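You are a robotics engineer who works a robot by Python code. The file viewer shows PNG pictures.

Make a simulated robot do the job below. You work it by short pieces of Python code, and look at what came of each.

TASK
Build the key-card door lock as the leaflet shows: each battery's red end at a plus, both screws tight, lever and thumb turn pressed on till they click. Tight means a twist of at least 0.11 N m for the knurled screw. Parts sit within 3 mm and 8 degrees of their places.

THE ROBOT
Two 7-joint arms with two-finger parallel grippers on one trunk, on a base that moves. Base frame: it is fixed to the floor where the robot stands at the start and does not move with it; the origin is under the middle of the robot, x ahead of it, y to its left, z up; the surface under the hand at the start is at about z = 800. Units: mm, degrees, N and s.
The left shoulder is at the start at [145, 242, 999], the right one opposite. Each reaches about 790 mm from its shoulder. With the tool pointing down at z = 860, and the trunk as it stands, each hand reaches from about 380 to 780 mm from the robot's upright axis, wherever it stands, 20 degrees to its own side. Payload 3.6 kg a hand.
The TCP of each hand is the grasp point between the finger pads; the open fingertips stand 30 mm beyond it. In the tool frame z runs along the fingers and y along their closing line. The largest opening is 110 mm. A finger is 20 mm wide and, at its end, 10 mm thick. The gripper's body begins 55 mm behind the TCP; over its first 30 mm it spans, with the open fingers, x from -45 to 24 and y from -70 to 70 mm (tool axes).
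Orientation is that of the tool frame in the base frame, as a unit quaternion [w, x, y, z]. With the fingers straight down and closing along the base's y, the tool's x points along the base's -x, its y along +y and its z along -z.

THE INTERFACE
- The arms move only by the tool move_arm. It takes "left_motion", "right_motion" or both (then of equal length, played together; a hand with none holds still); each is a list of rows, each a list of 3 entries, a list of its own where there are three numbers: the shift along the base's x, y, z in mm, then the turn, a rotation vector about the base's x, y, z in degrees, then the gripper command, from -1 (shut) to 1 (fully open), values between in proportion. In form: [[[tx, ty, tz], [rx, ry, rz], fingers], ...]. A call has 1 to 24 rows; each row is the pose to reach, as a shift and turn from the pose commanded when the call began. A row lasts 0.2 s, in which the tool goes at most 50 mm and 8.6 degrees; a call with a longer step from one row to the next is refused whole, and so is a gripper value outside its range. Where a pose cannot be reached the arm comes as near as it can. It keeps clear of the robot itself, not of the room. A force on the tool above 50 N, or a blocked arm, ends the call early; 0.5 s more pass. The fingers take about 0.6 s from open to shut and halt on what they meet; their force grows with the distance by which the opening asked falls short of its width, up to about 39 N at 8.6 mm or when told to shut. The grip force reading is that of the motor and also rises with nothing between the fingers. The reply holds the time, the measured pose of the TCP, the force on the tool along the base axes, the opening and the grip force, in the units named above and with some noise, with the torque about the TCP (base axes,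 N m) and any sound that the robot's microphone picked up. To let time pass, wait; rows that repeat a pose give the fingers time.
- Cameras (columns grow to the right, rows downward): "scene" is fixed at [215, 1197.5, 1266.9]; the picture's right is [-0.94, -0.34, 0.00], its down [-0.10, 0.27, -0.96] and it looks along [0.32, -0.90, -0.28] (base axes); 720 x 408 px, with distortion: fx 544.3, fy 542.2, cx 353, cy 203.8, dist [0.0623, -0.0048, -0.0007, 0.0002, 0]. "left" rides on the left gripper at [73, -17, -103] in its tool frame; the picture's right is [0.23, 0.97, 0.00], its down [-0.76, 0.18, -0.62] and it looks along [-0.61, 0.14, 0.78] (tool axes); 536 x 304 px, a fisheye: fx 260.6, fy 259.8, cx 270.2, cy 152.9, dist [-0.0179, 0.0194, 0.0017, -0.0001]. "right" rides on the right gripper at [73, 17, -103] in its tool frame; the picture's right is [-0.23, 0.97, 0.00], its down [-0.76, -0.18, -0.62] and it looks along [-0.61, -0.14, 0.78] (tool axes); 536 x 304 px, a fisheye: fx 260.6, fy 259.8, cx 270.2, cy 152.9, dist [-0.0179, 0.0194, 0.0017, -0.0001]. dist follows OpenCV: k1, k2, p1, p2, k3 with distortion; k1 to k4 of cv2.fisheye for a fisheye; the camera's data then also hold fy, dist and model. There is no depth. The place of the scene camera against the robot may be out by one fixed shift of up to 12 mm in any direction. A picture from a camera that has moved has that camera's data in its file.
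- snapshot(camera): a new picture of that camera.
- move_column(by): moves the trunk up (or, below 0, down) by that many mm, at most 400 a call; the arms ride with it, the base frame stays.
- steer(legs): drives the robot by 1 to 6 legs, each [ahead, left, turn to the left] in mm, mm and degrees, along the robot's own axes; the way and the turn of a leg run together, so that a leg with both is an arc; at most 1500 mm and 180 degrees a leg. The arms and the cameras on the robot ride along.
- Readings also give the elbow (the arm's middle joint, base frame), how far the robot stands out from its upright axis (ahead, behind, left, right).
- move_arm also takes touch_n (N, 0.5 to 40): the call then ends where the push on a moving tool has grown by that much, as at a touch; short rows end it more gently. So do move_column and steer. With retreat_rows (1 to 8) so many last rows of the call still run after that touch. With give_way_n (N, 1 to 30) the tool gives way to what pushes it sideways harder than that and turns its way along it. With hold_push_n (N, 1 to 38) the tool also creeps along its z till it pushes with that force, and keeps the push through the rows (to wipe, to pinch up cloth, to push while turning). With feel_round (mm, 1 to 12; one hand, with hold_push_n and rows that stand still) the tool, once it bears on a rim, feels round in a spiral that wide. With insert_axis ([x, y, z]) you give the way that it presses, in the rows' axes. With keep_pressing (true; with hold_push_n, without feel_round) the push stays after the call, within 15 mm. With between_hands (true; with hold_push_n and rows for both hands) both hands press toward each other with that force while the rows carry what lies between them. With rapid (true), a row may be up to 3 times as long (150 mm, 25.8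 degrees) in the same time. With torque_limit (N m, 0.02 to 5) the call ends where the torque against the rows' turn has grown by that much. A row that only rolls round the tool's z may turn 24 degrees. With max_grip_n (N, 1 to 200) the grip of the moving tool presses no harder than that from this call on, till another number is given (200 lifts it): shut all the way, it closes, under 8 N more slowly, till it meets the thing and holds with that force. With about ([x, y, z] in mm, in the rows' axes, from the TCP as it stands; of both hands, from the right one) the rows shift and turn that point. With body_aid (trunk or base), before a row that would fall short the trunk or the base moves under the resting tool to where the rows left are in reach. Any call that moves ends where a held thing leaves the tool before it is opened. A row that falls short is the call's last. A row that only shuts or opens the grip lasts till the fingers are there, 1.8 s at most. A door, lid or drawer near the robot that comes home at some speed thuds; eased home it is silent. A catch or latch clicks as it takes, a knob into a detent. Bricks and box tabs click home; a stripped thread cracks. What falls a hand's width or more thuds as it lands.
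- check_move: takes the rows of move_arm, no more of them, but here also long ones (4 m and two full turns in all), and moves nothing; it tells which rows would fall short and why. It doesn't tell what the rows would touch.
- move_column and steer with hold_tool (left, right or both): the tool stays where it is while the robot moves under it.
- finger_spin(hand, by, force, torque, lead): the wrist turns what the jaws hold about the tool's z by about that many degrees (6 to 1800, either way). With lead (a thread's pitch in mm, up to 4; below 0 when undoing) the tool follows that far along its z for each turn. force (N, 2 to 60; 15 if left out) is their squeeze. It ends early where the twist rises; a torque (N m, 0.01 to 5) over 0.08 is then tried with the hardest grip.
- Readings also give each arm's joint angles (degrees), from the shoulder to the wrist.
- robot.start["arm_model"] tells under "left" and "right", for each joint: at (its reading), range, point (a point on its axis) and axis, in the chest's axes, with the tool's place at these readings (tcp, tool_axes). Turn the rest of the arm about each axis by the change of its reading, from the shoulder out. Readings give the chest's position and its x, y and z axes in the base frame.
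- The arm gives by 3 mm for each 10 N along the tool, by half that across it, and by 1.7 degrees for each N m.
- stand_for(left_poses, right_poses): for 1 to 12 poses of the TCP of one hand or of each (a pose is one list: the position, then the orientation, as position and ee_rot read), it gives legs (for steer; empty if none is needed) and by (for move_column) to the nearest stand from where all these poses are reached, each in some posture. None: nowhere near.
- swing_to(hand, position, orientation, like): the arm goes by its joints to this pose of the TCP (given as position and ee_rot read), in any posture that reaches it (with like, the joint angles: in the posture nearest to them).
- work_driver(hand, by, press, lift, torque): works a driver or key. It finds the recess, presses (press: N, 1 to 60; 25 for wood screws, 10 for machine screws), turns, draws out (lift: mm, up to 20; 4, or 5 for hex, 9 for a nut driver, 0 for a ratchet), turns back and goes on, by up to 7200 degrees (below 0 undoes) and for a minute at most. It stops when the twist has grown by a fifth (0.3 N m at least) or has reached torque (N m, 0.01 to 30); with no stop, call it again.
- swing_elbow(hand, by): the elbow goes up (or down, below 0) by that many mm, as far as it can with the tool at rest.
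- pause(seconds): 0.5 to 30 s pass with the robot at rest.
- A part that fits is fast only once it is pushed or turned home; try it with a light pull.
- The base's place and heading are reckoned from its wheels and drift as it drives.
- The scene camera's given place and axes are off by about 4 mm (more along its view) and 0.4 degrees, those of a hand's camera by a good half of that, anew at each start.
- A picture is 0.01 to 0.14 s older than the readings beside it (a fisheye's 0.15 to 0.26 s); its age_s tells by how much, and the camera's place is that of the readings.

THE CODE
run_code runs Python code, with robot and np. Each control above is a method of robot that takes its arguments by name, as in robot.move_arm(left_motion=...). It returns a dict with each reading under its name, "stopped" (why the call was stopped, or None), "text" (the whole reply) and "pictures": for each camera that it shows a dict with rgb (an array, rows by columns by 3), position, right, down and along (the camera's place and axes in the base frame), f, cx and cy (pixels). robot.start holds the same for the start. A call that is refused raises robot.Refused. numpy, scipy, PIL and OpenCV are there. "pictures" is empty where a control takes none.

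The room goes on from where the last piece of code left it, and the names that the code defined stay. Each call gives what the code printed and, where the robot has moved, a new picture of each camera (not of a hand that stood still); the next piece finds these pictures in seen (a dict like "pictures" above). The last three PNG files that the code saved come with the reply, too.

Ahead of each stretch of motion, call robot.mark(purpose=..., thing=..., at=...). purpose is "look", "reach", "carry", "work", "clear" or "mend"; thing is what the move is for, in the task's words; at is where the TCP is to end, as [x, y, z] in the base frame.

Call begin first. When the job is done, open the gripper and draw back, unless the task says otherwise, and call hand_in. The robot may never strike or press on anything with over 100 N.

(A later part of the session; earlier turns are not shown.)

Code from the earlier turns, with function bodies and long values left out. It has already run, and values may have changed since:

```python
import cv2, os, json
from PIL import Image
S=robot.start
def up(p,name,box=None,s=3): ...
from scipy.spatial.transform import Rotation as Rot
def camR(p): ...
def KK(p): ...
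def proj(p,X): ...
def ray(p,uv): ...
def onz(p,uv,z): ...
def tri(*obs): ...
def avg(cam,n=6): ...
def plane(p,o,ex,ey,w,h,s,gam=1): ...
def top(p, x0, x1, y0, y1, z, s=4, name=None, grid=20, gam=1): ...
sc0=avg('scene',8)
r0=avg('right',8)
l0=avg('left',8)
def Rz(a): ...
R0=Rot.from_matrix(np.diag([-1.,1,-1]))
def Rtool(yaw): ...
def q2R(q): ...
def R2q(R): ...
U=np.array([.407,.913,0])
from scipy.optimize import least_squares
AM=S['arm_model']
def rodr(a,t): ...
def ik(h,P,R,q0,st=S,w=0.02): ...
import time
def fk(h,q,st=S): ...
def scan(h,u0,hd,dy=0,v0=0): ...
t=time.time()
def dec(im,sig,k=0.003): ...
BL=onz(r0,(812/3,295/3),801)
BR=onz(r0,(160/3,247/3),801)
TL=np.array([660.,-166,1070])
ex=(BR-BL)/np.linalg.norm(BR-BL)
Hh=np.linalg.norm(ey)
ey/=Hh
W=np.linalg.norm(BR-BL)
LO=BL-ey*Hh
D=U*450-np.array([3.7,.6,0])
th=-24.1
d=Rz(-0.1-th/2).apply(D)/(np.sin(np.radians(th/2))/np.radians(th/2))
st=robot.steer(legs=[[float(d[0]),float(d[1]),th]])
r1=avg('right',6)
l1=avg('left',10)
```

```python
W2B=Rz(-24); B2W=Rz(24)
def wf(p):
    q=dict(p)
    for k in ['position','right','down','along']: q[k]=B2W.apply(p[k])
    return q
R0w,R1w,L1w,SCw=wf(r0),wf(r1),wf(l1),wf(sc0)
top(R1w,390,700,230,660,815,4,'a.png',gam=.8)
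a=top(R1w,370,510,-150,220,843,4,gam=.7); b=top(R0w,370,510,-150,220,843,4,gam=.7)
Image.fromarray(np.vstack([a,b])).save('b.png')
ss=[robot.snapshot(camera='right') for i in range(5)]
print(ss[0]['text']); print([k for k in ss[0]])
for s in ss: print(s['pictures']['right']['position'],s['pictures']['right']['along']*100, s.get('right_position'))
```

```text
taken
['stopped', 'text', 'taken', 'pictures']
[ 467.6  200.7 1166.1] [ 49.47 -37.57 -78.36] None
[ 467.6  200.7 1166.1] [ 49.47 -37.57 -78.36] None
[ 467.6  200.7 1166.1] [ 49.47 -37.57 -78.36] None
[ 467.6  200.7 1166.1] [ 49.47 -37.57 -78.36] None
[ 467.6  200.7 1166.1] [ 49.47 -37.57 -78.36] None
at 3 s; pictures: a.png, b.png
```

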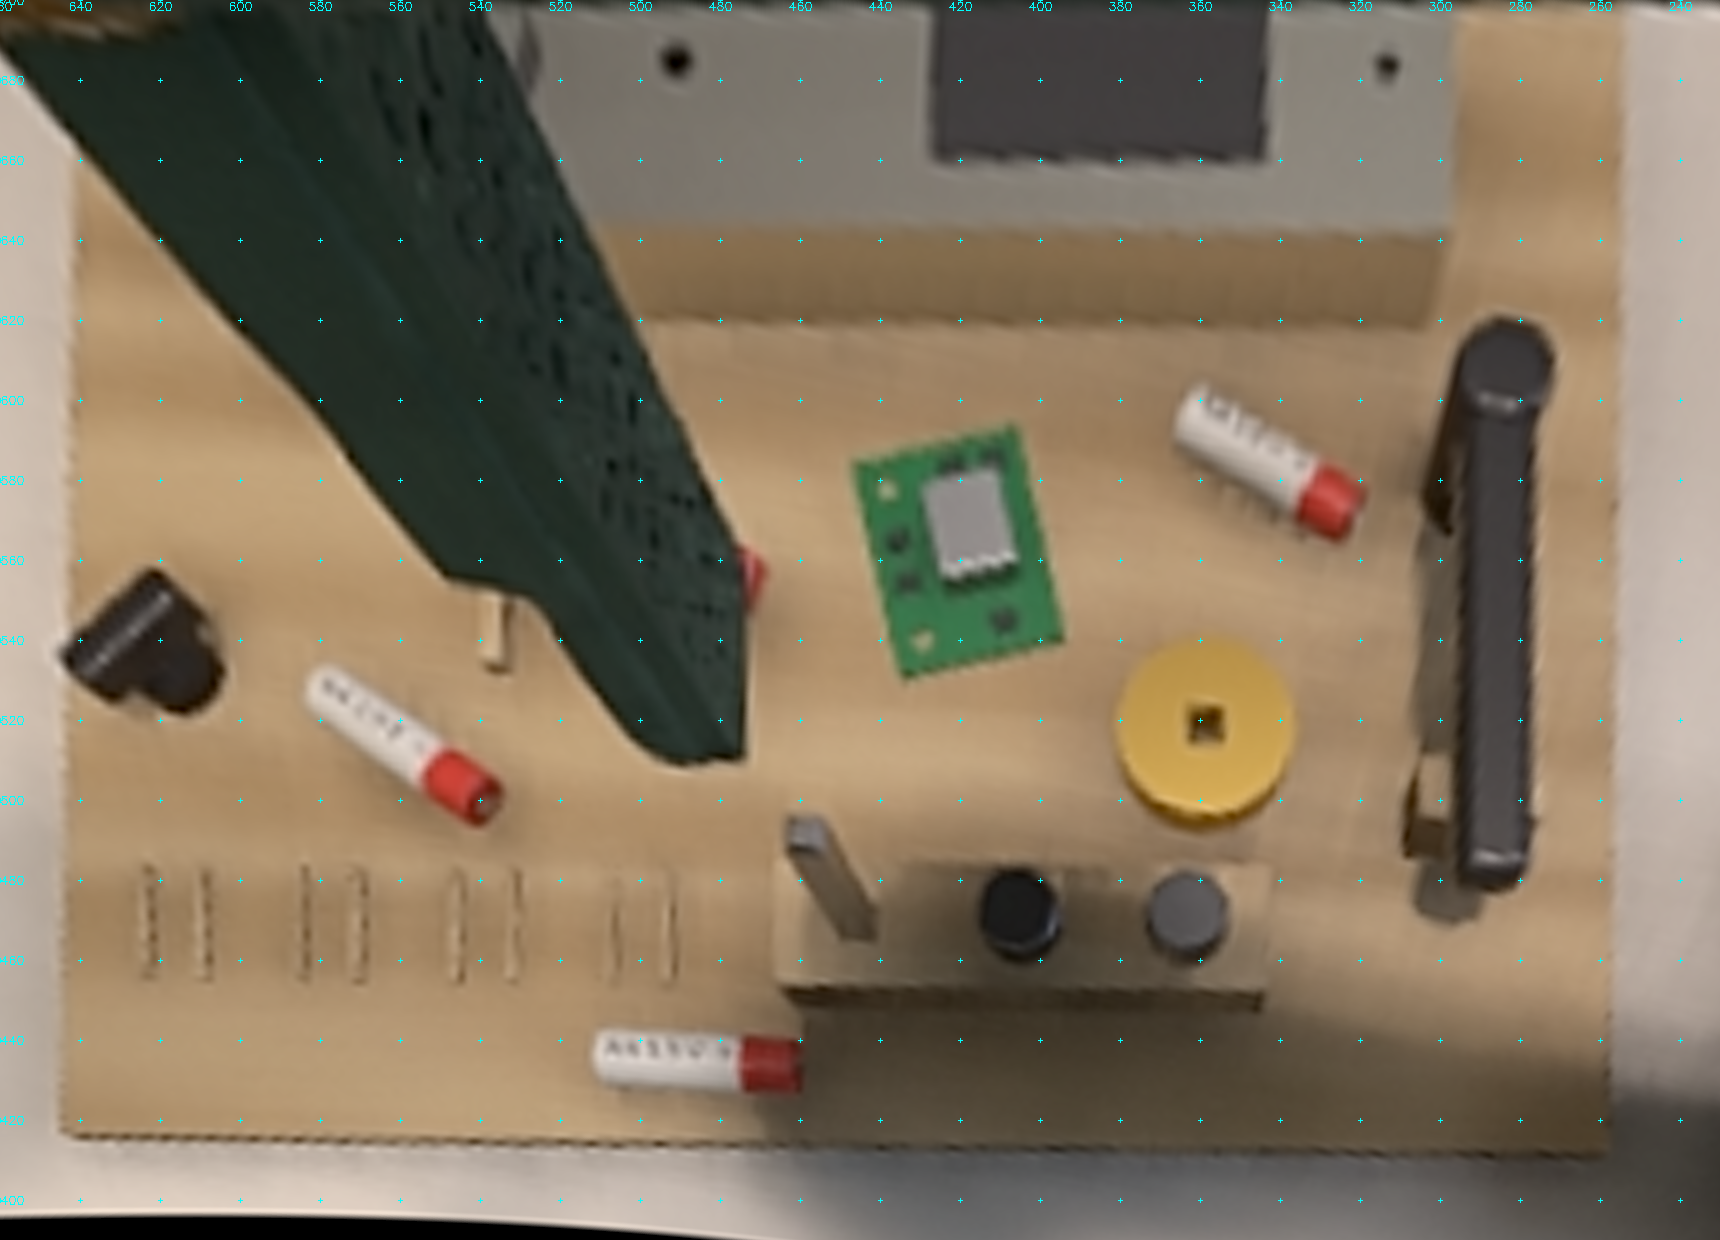

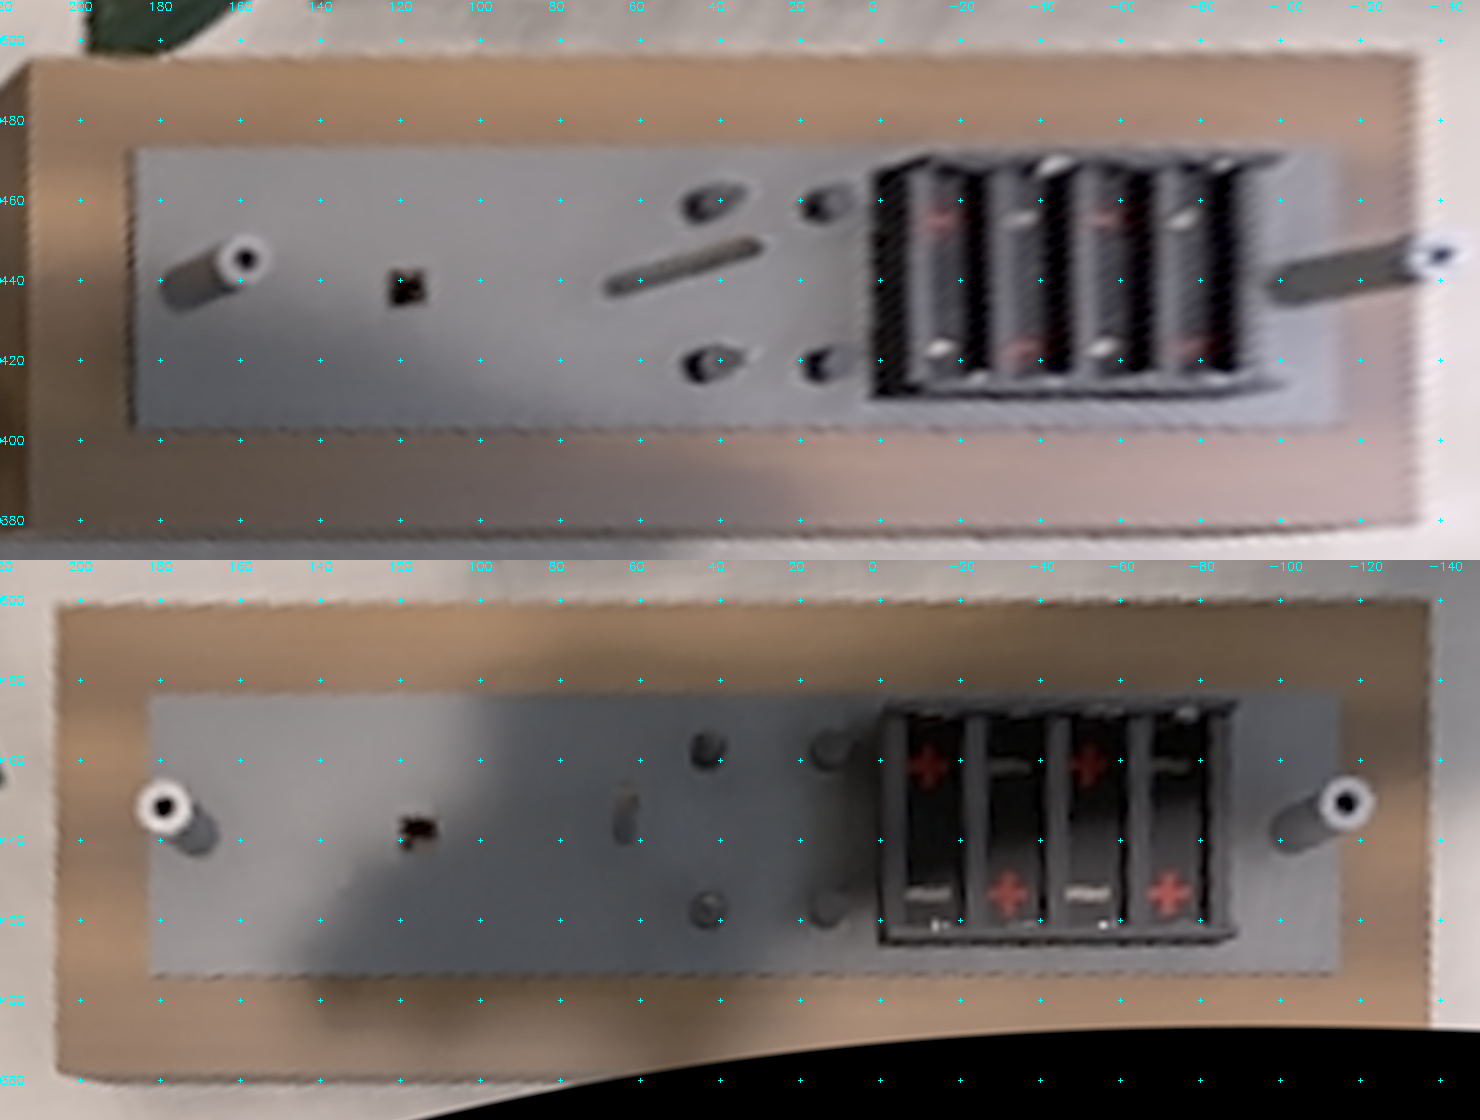

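```python
Rt0=np.array(S['chest axes']).T@np.array(AM['right']['tool_axes']).T
RM=Rot.from_matrix(Rt0).as_matrix().T@camR(S['pictures']['right']); TM=np.array([73.,17,-103]); print(RM.T*100)
def toolof(p):   # p: given camera in work frame
    R=camR(p)@RM.T; return p['position']-R@TM, Rot.from_matrix(R)
def now():
    return toolof(wf(robot.snapshot(camera='right')['pictures']['right']))
def ypr(R):
    return (R*R0.inv()).as_euler('zyx',degrees=True)  # yaw, then tilts about work y, x
def g_of(w): return float(np.clip(w/55.-1,-1,1))
G=1.0; LOG=[]
def mark(purpose,thing,at): robot.mark(purpose=purpose,thing=thing,at=[round(float(a),1) for a in W2B.apply(np.array(at,float))])
def rep(r,full=False):
    global st; st=r
    P,R=now(); rd=B2W.apply(r['right_position']); LOG.append((P,R,rd,r))
    print('t',r['clock'],'P',P,'ypr',ypr(R),'read',rd,'F',B2W.apply(r['right_contact_force']),'M',B2W.apply(r['right_moment']),'w',r['right_grip_width'],'gf',r['right_grasp_force'],'stop',r['stopped'])
    print('  q',r['right_joint angles'])
    for ln in r['text'].split('\n'):
        if not ln.startswith(('clock','left_','right_position','right_ee','right_contact_force:','right_moment:','right_grip_w','right_grasp_f','right_joint','right_elbow','trunk travel','robot x','stands out','chest ')): print('  >',ln)
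    return P,R
def path(P0,pts,rad=40):
    pts=[np.array(P0,float)]+[np.array(p,float) for p in pts]; out=[pts[0]]
    for i in range(1,len(pts)-1):
        a,b,c=pts[i-1],pts[i],pts[i+1]; la=np.linalg.norm(b-a); lc=np.linalg.norm(c-b)
        ri=rad[i-1] if np.ndim(rad) else rad
        ra=min(ri,la*(1 if i==1 else .5)); rc=min(ri,lc*(1 if i==len(pts)-2 else .5))
        s=b+(a-b)/max(la,1e-6)*ra; e=b+(c-b)/max(lc,1e-6)*rc
        for t in np.linspace(0,1,12): out.append((1-t)**2*s+2*t*(1-t)*b+t*t*e)
    out.append(pts[-1]); out=np.array(out)
    return out,np.r_[0,np.cumsum(np.linalg.norm(np.diff(out,axis=0),axis=1))]
def plan(pts,Rg=None,g=None,v=45,rad=40,rs=(0,0),gs=(0,0),start=None,wmax=8.2):
    # rs/gs: mm at start and end of the path during which no turn / finger change happens
    P,R=start or now()
    if Rg is None: Rg=R
    elif np.isscalar(Rg): Rg=Rtool(Rg)
    g=G if g is None else g
    X,s=path(P,pts,rad); L=max(s[-1],1e-3); rv=(Rg*R.inv()).as_rotvec(degrees=True); A=np.linalg.norm(rv)
    ss=np.linspace(0,L,600)
    fr=np.clip((ss-rs[0])/max(L-rs[0]-rs[1],1e-4),0,1); fg=np.clip((ss-gs[0])/max(L-gs[0]-gs[1],1e-4),0,1)
    c=np.r_[0,np.cumsum(np.maximum(np.diff(ss)/v,np.diff(fr)*A/wmax))]
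    n=1
    while True:
        w=np.minimum(1,np.minimum(np.arange(1,n+1),np.arange(n,0,-1))*0.4)
        if w.sum()>=c[-1]: break
        n+=1
    sk=np.interp(np.cumsum(w)/w.sum()*c[-1],c,ss); rows=[]
    for a in sk:
        p=np.array([np.interp(a,s,X[:,k]) for k in range(3)])
        rows.append([[float(x) for x in W2B.apply(p-P)],[float(x) for x in W2B.apply(rv*np.interp(a,ss,fr))],float(G+(g-G)*np.interp(a,ss,fg))])
    return rows
def run(rows,check=True,**kw):
    global G
    while rows:
        part,rest=rows[:24],rows[24:]
        if check:
            c=robot.check_move(right_motion=part)['text']
            if 'every row is in reach' not in c: raise RuntimeError(c)
        r=robot.move_arm(right_motion=part,**kw); G=part[-1][2]
        if r['stopped']: break
        t0=np.array(part[-1][0]); R_=Rot.from_rotvec(part[-1][1],degrees=True)
        rows=[[list(map(float,np.array(t)-t0)),list(map(float,(Rot.from_rotvec(w,degrees=True)*R_.inv()).as_rotvec(degrees=True))),g] for t,w,g in rest]
    return rep(r)
def go(pts,Rg=None,g=None,v=45,rad=40,rs=(0,0),gs=(0,0),**kw): return run(plan(pts,Rg,g,v,rad,rs,gs),**kw)
PICS={'R1':R1w}; R1w['tool']=toolof(R1w)
def shot(name,n=5,save='a.png',gam=.8):
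    p=wf(avg('right',n)); p['tool']=toolof(p); PICS[name]=p
    if save: up((255*(p['rgbf']/255)**gam).astype(np.uint8),save,None,3)
    return p
print(now()[0])
mark('reach','spindle',[464.5,443,888])
go([[464.5,443,990],[464.5,443,935]],-90,g_of(40),rs=(0,15))
shot('sp_h');
```

```text
[[-22.72  97.39   0.08]
 [-76.3  -17.75 -62.16]
 [-60.52 -14.18  78.33]]
[ 418.48  356.5  1063.06]
t 6.0 P [465.67 440.15 935.88] ypr [-89.88  -0.09  -0.17] read [466.1  441.55 935.8 ] F [0.08 0.8  0.4 ] M [-0.01 -0.02  0.  ] w 39.9 gf 0.0 stop None
  q [131.5, 15.2, -89.8, 102.9, -105.2, 111.0, -38.3]
  > right joints allow a turn about the tool's z of: [240.0, -130.0]
at 6 s; pictures: scene, right, a.png
```

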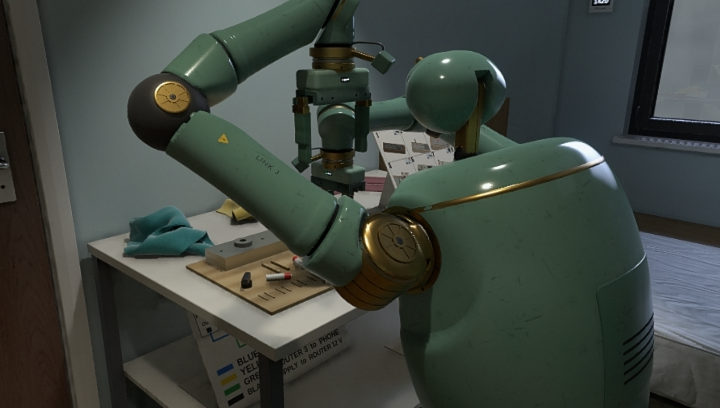

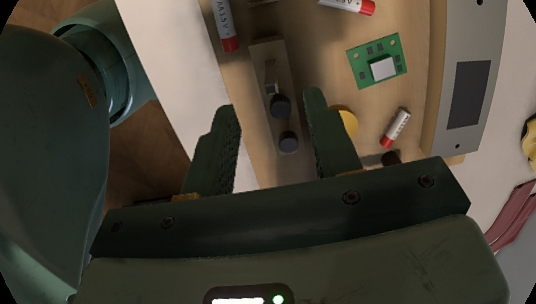

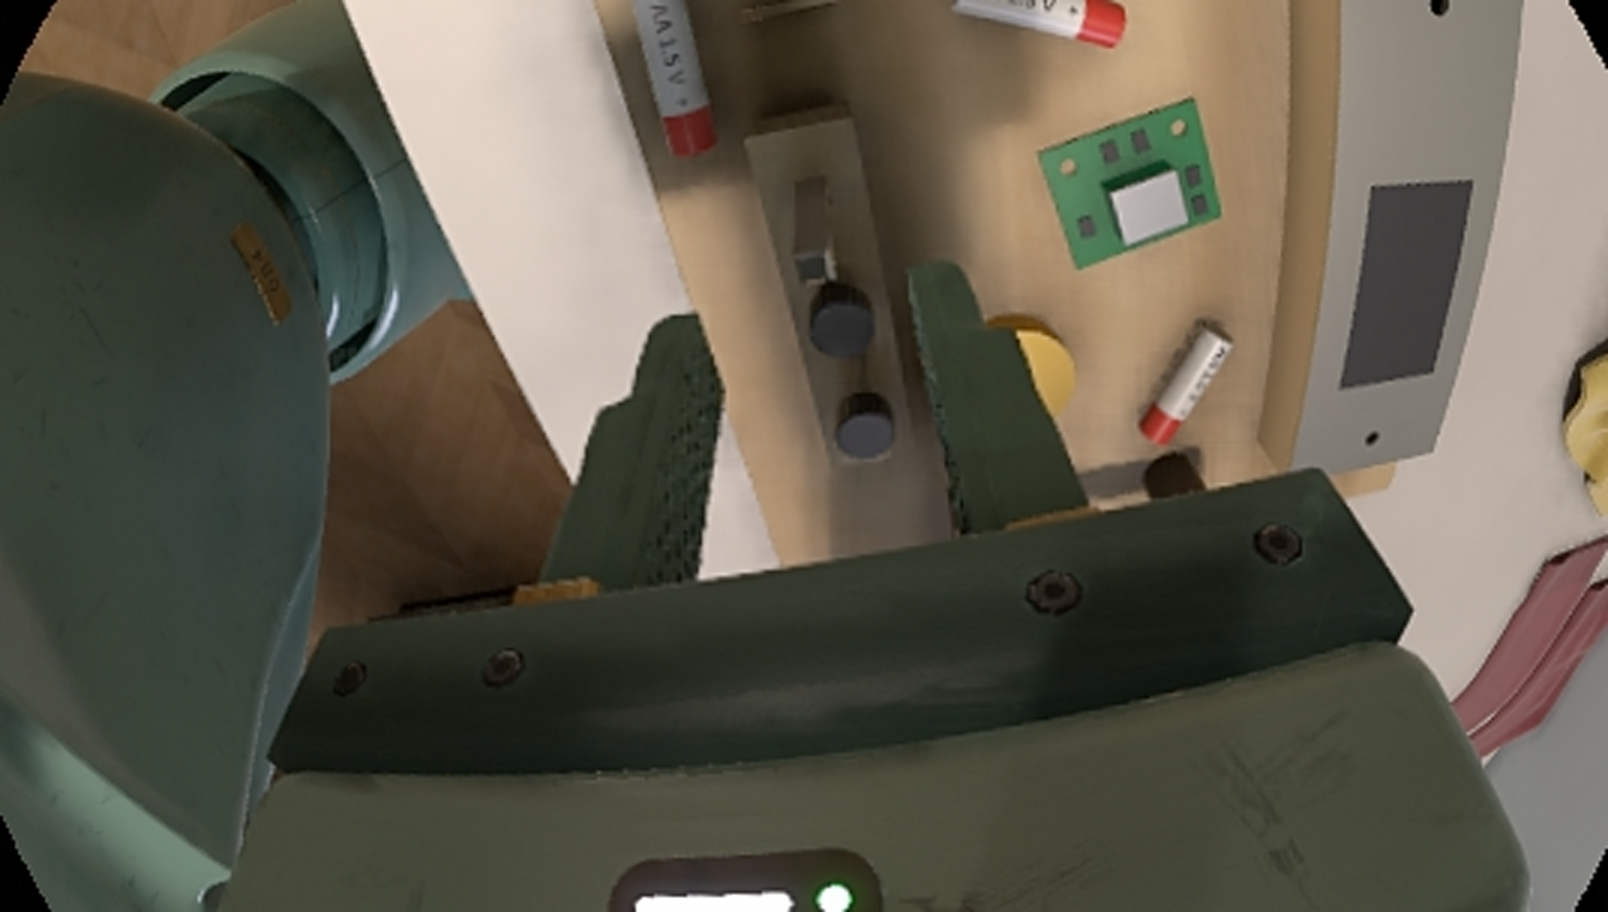

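```python
print(st['text'])
print({k:(wf(v)['position']) for k,v in st['pictures'].items()})
print(PICS['sp_h']['position'], wf(seen['right'])['position'])
p,R,e=fk('right',st['right_joint angles'],st); print(B2W.apply(p))
lp=robot.snapshot(camera='left')['pictures']['left']; print(lp['position'],l1['position'])
for i in range(3):
    time.sleep(.3); print(now()[0])
```

```text
clock: 6.0
left_position: [526.5, 427.0, 1129.9]
left_ee_rot: [-0.001, 0.206, 0.979, -0.001]
left_contact_force: [-0.6, 0.1, 0.1]
left_moment: [0.03, -0.01, 0.01]
left_grip_width: 110.2
left_grasp_force: 0.0
left_joint angles: [154.6, 38.0, -67.5, 114.9, -91.8, 146.6, -142.2]
left_elbow: [644.3, 659.7, 1189.8]
right_position: [605.4, 213.8, 935.8]
right_ee_rot: [0.001, 0.838, 0.546, -0.001]
right_contact_force: [0.4, 0.7, 0.4]
right_moment: [-0.02, -0.01, 0.0]
right_grip_width: 39.9
right_grasp_force: 0.0
right_joint angles: [131.5, 15.2, -89.8, 102.9, -105.2, 111.0, -38.3]
right_elbow: [452.1, -34.4, 1109.6]
right joints allow a turn about the tool's z of: [240.0, -130.0]
trunk travel left (down, up): [-120.0, 644.0]
robot x, y, heading: [177.1, 413.7, -23.8]
stands out: [532.0, 277.0, 483.0, 345.0]
chest position: [292.9, 362.4, 1006.7]
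chest axes: [[0.8551, -0.3799, -0.3527], [0.406, 0.9139, 0.0], [0.3223, -0.1432, 0.9357]]
{}
[ 482.35  513.48 1038.7 ] [ 482.35  513.48 1038.7 ]
[464.57 441.38 935.61]
[ 451.9  441.8 1233.6] [ 454.   441.6 1234. ]
[465.67 440.15 935.88]
[465.67 440.15 935.88]
[465.67 440.15 935.88]
at 6 s; pictures: none, as the robot has not moved
```

```python
s1={'chest position':[295.3,362.2,1006.9],'chest axes':[[0.855,-0.38,-0.353],[0.4061,0.9138,-0.0003],[0.3227,-0.143,0.9356]],'left_position':[527.0,428.4,1130.4],'right_position':[528.8,153.9,1062.7],'left_elbow':[647.6,657.6,1191.5],'robot x, y, heading':[177.3,414.0,-23.8]}
for s,lc,rc in [(S,l0,r0),(s1,l1,r1),(st,lp,None)]:
    C=np.array(s['chest axes']); yaw=np.degrees(np.arctan2(-C[1,0],C[1,1])); o=np.r_[s['robot x, y, heading'][:2],0]
    f=lambda x:Rz(-yaw).apply(np.array(x)-o)
    print(round(yaw,2),'chest',f(s['chest position']),'lcam',f(lc['position']),'lpos',f(s['left_position']),'lelb',f(s['left_elbow']), Rz(-yaw).apply(lc['along'])*100)
    if rc: print('   rcam',f(rc['position']),'rpos',f(s['right_position']),Rz(-yaw).apply(rc['along'])*100)
```

```text
-0.0 chest [ 123.5    0.2 1005.5] lcam [ 236.   136.4 1233.5] lpos [ 309.1  153.3 1130.1] lelb [ 322.7  413.6 1187.1] [ 60.64  14.29 -78.22]
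   rcam [ 349.1  -78.1 1166.1] rpos [ 423.6  -96.  1062.3] [ 60.49 -14.18 -78.36]
-23.96 chest [ 128.87    0.58 1006.9 ] lcam [ 241.65  137.59 1234.  ] lpos [ 313.72  155.18 1130.4 ] lelb [ 330.84  413.6  1191.5 ] [ 60.53  14.26 -78.32]
   rcam [ 351.91  -77.02 1166.1 ] rpos [ 426.84  -94.94 1062.7 ] [ 60.46 -14.24 -78.36]
-23.95 chest [ 126.65    0.13 1006.7 ] lcam [ 239.73  137.25 1233.6 ] lpos [ 313.91  154.01 1129.9 ] lelb [ 327.09  414.49 1189.8 ] [ 60.54  14.2  -78.33]
at 6 s; pictures: none, as the robot has not moved
```

```python
def toolcam(p,tm=None,rm=None):
    q=dict(p); rm=RM if rm is None else rm
    q['position']=np.array(TM if tm is None else tm); q['right'],q['down'],q['along']=rm.T
    return q
def crop(p,c,half=(40,30),s=10,lines=(),gam=.7,auto=False,pts=()):
    x0,y0=int(round(c[0]-half[0])),int(round(c[1]-half[1]))
    u,v=np.meshgrid(np.arange(2*half[0]*s)/s+x0,np.arange(2*half[1]*s)/s+y0)
    im=cv2.remap(p.get('rgbf',p['rgb']).astype(np.float32),u.astype(np.float32),v.astype(np.float32),cv2.INTER_CUBIC)
    if auto: im=im/np.percentile(im,99.5)*255
    im=(255*np.clip(im/255,0,1)**gam).astype(np.uint8).copy()
    for L in lines:
        L=np.array(L,float); X=np.concatenate([np.linspace(L[i],L[i+1],8) for i in range(len(L)-1)])
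        cv2.polylines(im,[((proj(p,X)-[x0,y0])*s*16).astype(np.int32)],False,(255,0,255),1,cv2.LINE_AA,4)
    for X in pts:
        a=(proj(p,X)-[x0,y0])*s; cv2.drawMarker(im,(int(round(a[0])),int(round(a[1]))),(255,0,255),0,9,1)
    for x in range((x0//10+1)*10,x0+2*half[0],10):
        cv2.putText(im,str(x),((x-x0)*s-12,10),0,.4,(0,255,255),1)
        for y in range((y0//10+1)*10,y0+2*half[1],10): cv2.drawMarker(im,((x-x0)*s,(y-y0)*s),(0,255,255),0,4,1)
    for y in range((y0//10+1)*10,y0+2*half[1],10): cv2.putText(im,str(y),(0,(y-y0)*s+4),0,.4,(0,255,255),1)
    return im
def save(ims,name='a.png',cols=None):
    cols=cols or len(ims); h=max(i.shape[0] for i in ims); w=max(i.shape[1] for i in ims)
    ims=[np.pad(i,((0,h-i.shape[0]),(0,w-i.shape[1]),(0,0))) for i in ims]
    while len(ims)%cols: ims.append(np.zeros_like(ims[0]))
    Image.fromarray(np.vstack([np.hstack(ims[i:i+cols]) for i in range(0,len(ims),cols)])).save(name)
def fing(w): return [[(10,s*w/2,-20),(10,s*w/2,30),(-10,s*w/2,30),(-10,s*w/2,-20)] for s in (-1,1)]
a=toolcam(R1w); b=toolcam(PICS['sp_h'])
save([crop(a,(180,140),lines=fing(110)),crop(a,(380,100),lines=fing(110)),crop(b,(230,130),lines=fing(40)),crop(b,(310,110),lines=fing(40))],'a.png',2)
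save([crop(PICS['sp_h'],(280,80),(30,40),12,auto=True),crop(R1w,(340,70),(30,40),12,auto=True)],'b.png')
save([crop(PICS['sp_h'],(380,60),(40,40),10),crop(R1w,(330,110),(40,40),10)],'c.png')
```

```text
at 6 s; pictures: a.png, b.png, c.png
```

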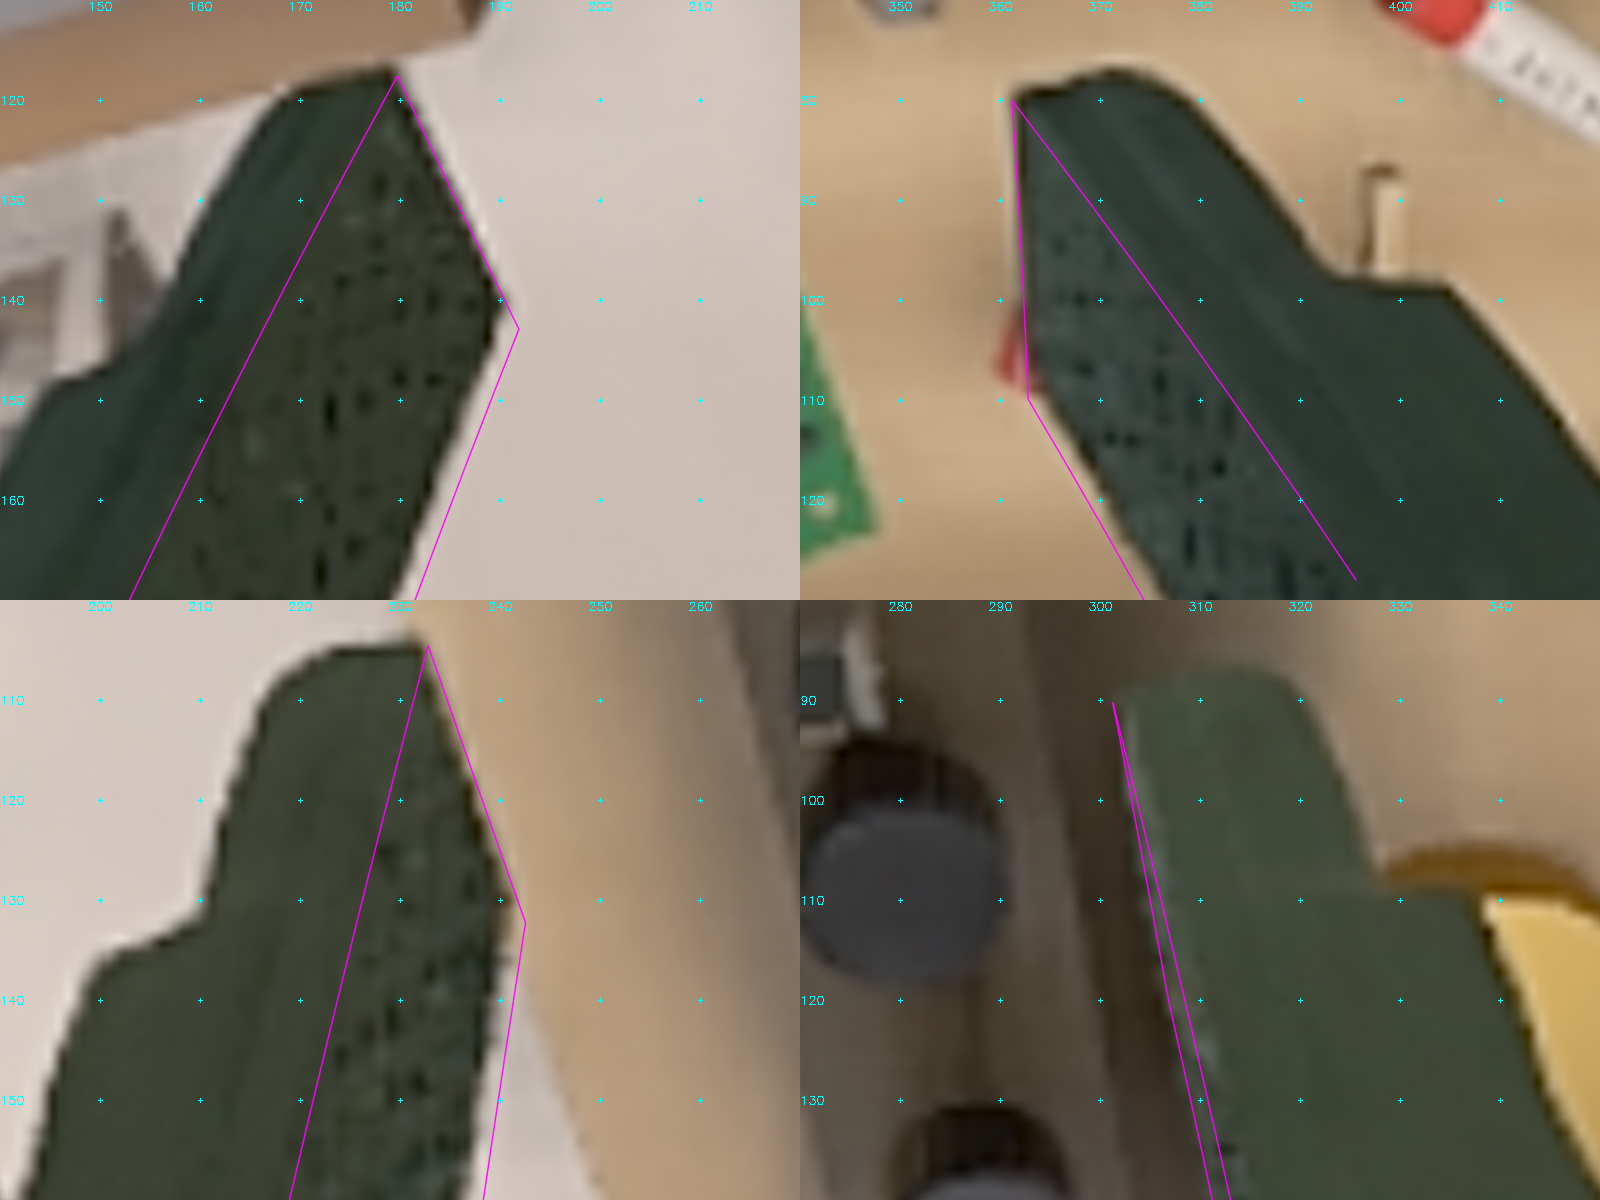

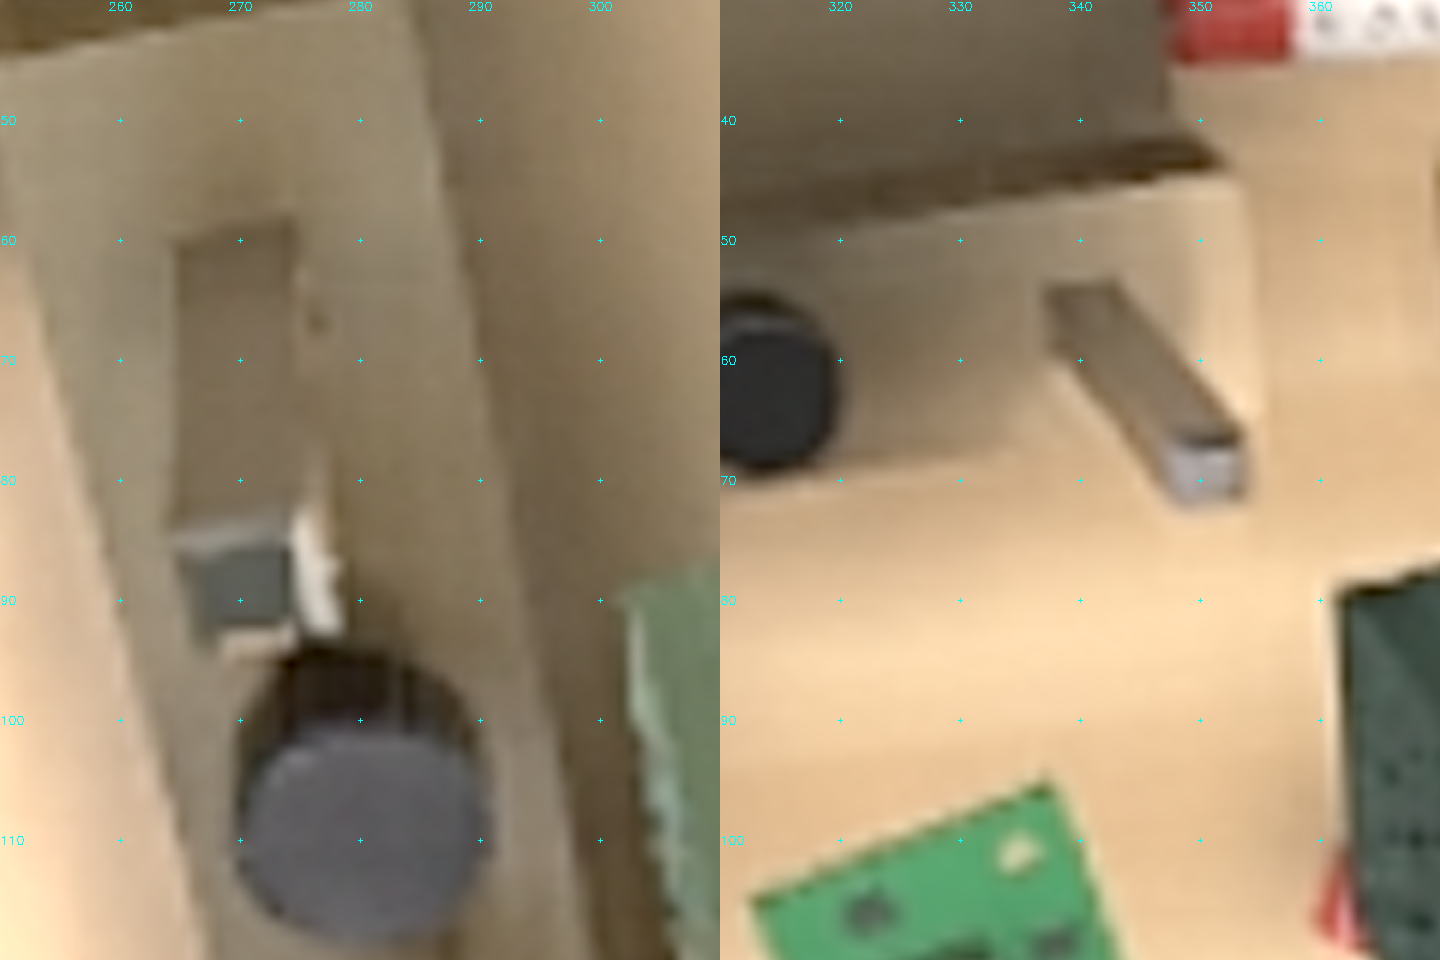

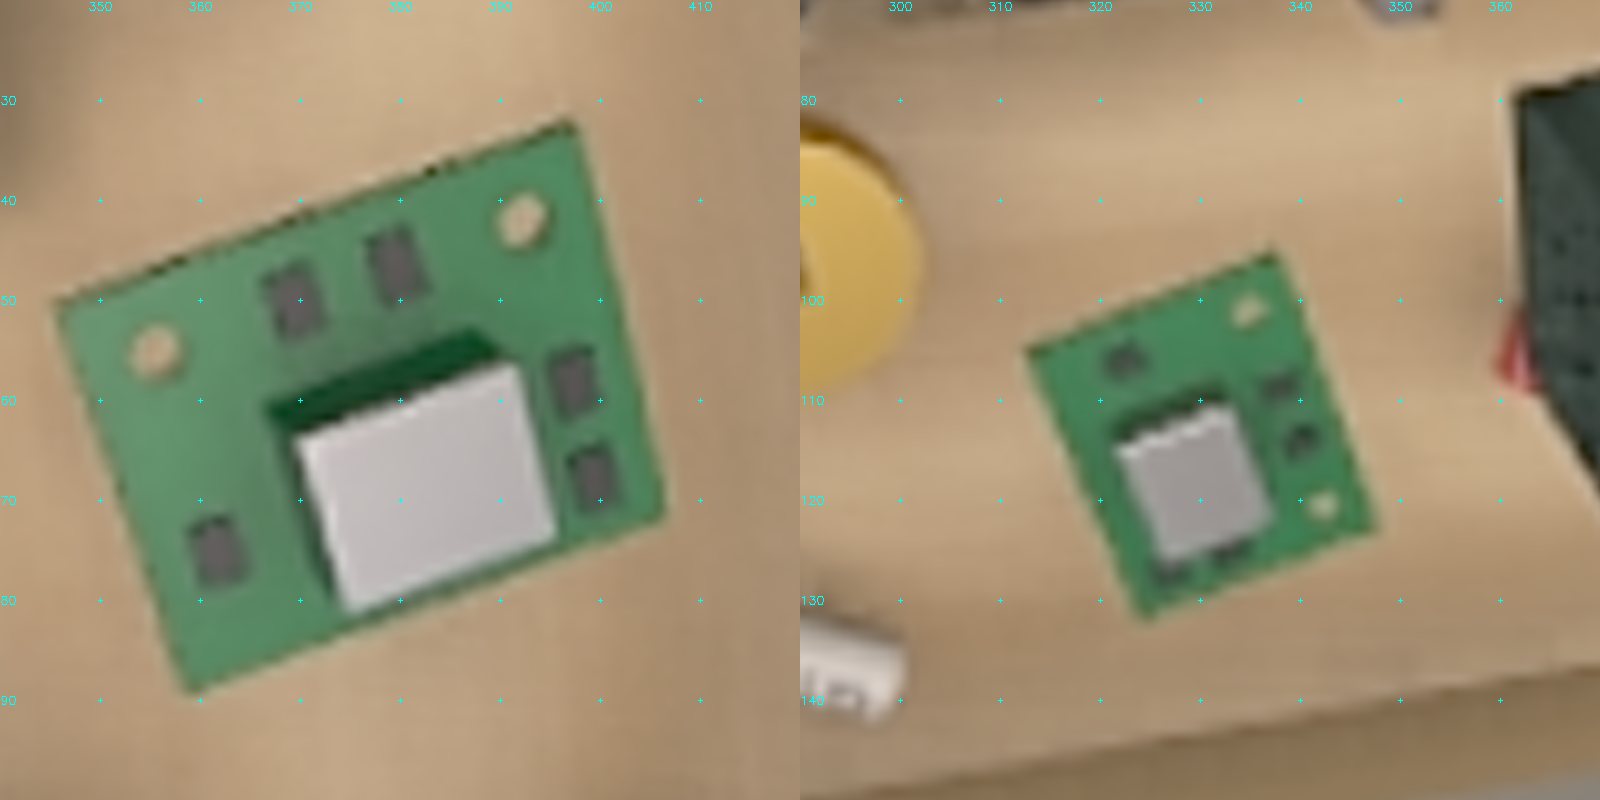

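```python
OBS={'R1':{'sp_top':(350.8,69.3),'pcb_hn':(334.7,101.0),'pcb_hf':(342.3,120.4),'pcb_c1':(337.7,95.0),'pcb_c2':(312.3,105.0),'pcb_c3':(324.0,132.2),'pcb_c4':(348.0,122.7),'scr1':(313.4,62.7),'scr2':(284,68),'cvB':(280,179.7),'cvT':(372.3,163.7),'rd1':(294.3,167.3),'rd2':(340,160)},
'sp_h':{'sp_top':(270,88.8),'pcb_hn':(355.7,55.3),'pcb_hf':(392.3,42.1),'pcb_c1':(345.2,50.5),'pcb_c2':(358.8,89.5),'pcb_c3':(406.8,71.7),'pcb_c4':(397.5,32),'scr1':(280.6,109.7),'scr2':(288,144),'cvB':(456.7,145.7),'cvT':(479.3,1.7),'rd1':(446.3,129),'rd2':(457,61.3)}}
FOBS=[(1,-55,(179.6,116.6)),(-1,-55,(190.4,140.5)),(1,55,(361.3,78.9)),(-1,55,(362.8,107)),(1,-20,(232.6,104.2)),(-1,-20,(241,130)),(1,20,(301.8,89.5))]
PRI={'R1':([419.4,355.8,1063.0],.5),'sp_h':([465.5,441.5,935.5],.5)}
PT={}; MT=np.zeros(6); CONS=[]
def camfrom(p,P,R,m=None):
    m=MT if m is None else m
    q=dict(p); Rm=R.as_matrix() if not isinstance(R,np.ndarray) else R
    q['position']=P+Rm@(TM+m[:3]); q['right'],q['down'],q['along']=(Rm@cv2.Rodrigues(np.radians(m[3:]))[0]@RM).T
    q['P']=np.array(P); q['R']=Rm
    return q
CAM={}
def ba(show=True,only=None):
    global MT
    vs=list(OBS); cnt={}
    for v in vs:
        for k in OBS[v]: cnt.setdefault(k,[]).append(v)
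    ks=[k for k in cnt if len(cnt[k])>1]
    X0=[PT[k] if k in PT else tri(*[(PICS[v],OBS[v][k]) for v in cnt[k]])[0] for k in ks]
    idx={v:[i for i,k in enumerate(ks) if k in OBS[v]] for v in vs}; uv={v:np.array([OBS[v][ks[i]] for i in idx[v]]) for v in vs}
    def un(x):
        m=x[:6]; d=x[8:8+6*len(vs)].reshape(-1,6); X=x[8+6*len(vs):].reshape(-1,3); cs={}
        for v,e in zip(vs,d):
            P,R=PICS[v]['tool']; P=np.array(PRI[v][0]) if v in PRI else P
            cs[v]=camfrom(PICS[v],P+e[:3],cv2.Rodrigues(np.radians(e[3:]))[0]@R.as_matrix(),m)
        return m,d,X,cs
    def f(x):
        m,d,X,cs=un(x); r=[m[:3]/1.5,m[3:]/.2,[x[6]/.7,x[7]/.4]]
        tc=camfrom(PICS['R1'],np.zeros(3),np.eye(3),m)
        r.append(((proj(tc,[(a*(9.5+x[6]),y,30+x[7]) for a,y,_ in FOBS])-[o for _,_,o in FOBS])/.6).ravel())
        for v,e in zip(vs,d):
            sg=PRI[v][1] if v in PRI else .8
            r+= [e[:3]/sg,e[3:]/(.08 if sg<2 else .4)]
            if idx[v]: r.append(((proj(cs[v],X[idx[v]])-uv[v])/.35).ravel())
        D=dict(zip(ks,X))
        for c in CONS: r.append(np.atleast_1d(c(D)))
        return np.concatenate(r)
    s=least_squares(f,np.r_[MT,0,0,np.zeros(6*len(vs)),np.ravel(X0)],loss='soft_l1',f_scale=2,max_nfev=15)
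    m,d,X,cs=un(s.x); MT=m.copy(); CAM.update(cs); PT.update(dict(zip(ks,X)))
    if show:
        print('mount',m,s.x[6:8])
        for v,e in zip(vs,d):
            res=proj(cs[v],X[idx[v]])-uv[v]
            print(v,cs[v]['P'],ypr(Rot.from_matrix(cs[v]['R'])),'d',e,'rms',res.std().round(2),[(ks[i],a.round(1)) for i,a in zip(idx[v],res) if np.abs(a).max()>.8])
        print('; '.join(f'{k} {PT[k]}' for k in ks if only is None or k in OBS[only]))
ba()
```

```text
mount [-1.36 -0.25  0.13 -0.06  0.03 -0.04] [-0.25 -0.01]
R1 [ 419.26  355.88 1062.93] [ 0.06  0.06 -0.05] d [-0.14  0.08 -0.07  0.01  0.02  0.01] rms 0.15 []
sp_h [465.64 441.42 935.57] [-89.88  -0.1   -0.17] d [ 0.14 -0.08  0.07 -0.   -0.01 -0.  ] rms 0.09 []
sp_top [466.24 443.02 879.23]; pcb_hn [545.67 429.99 807.05]; pcb_hf [583.95 439.16 807.71]; pcb_c1 [536.13 436.02 806.44]; pcb_c2 [545.7  393.69 807.91]; pcb_c3 [599.68 406.23 808.59]; pcb_c4 [590.25 448.74 807.45]; scr1 [466.29 402.97 837.51]; scr2 [465.72 363.71 836.69]; cvB [664.26 316.75 835.88]; cvT [663.93 482.96 838.88]; rd1 [640.73 346.31 837.06]; rd2 [641.78 424.96 837.41]
at 6 s; pictures: none, as the robot has not moved
```

```python
CUR=[CAM['sp_h']['P'].copy(),Rot.from_matrix(CAM['sp_h']['R'])]
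def meas():
    P,R,rd,r=LOG[-1]; R2=B2W*q2R(r['right_ee_rot'])
    return [(P+rd)/2,Rot.from_quat([R.as_quat(),R2.as_quat()]).mean()]
def ex(rows,**kw):
    global CUR
    run(rows,**kw)
    if st['stopped'] or any(k in kw for k in ('hold_push_n','give_way_n')): CUR=meas()
    else:
        CUR=[CUR[0]+B2W.apply(rows[-1][0]),Rot.from_rotvec(B2W.apply(rows[-1][1]),degrees=True)*CUR[1]]
    print('  CUR',CUR[0],ypr(CUR[1]),'meas-CUR',meas()[0]-CUR[0])
def go(pts,Rg=None,g=None,v=45,rad=40,rs=(0,0),gs=(0,0),then=None,**kw):
    rows=plan(pts,Rg,g,v,rad,rs,gs,start=tuple(CUR))
    if then is not None: rows.append([rows[-1][0],rows[-1][1],then])
    ex(rows,**kw)
def grip(g,**kw): ex([[[0,0,0],[0,0,0],g]],check=False,**kw)
def shot(name,n=5,save='a.png',gam=.8,sg=.6):
    p=wf(avg('right',n)); p['tool']=toolof(p); PICS[name]=p
    PRI[name]=((CUR[0]+meas()[0])/2,sg); CAM[name]=camfrom(p,PRI[name][0],p['tool'][1])
    if save: up((255*(p['rgbf']/255)**gam).astype(np.uint8),save,None,3)
    return CAM[name]
def tcam(name): return camfrom(PICS[name],np.zeros(3),np.eye(3))
mark('reach','spindle',[466.2,443,881])
go([[466.2,443,915],[466.2,443,881]],-89.7,g_of(24),v=25,rad=10,then=-1)
shot('sp_g');
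save([crop(tcam('sp_g'),(270,120),(60,70),7,auto=True)],'b.png')
```

```text
t 7.6 P [466.55 443.68 882.15] ypr [-89.9   -0.08   0.1 ] read [467.74 443.27 882.2 ] F [-0.21  1.22  1.2 ] M [ 0.04 -0.05  0.  ] w 7.4 gf 38.6 stop None
  q [125.7, 15.3, -92.6, 105.8, -109.2, 105.7, -33.7]
  > right joints allow a turn about the tool's z of: [230.0, -140.0]
  CUR [466.2 443.  881. ] [-89.7   0.   -0. ] meas-CUR [0.95 0.47 1.18]
at 8 s; pictures: scene, right, a.png, b.png
```

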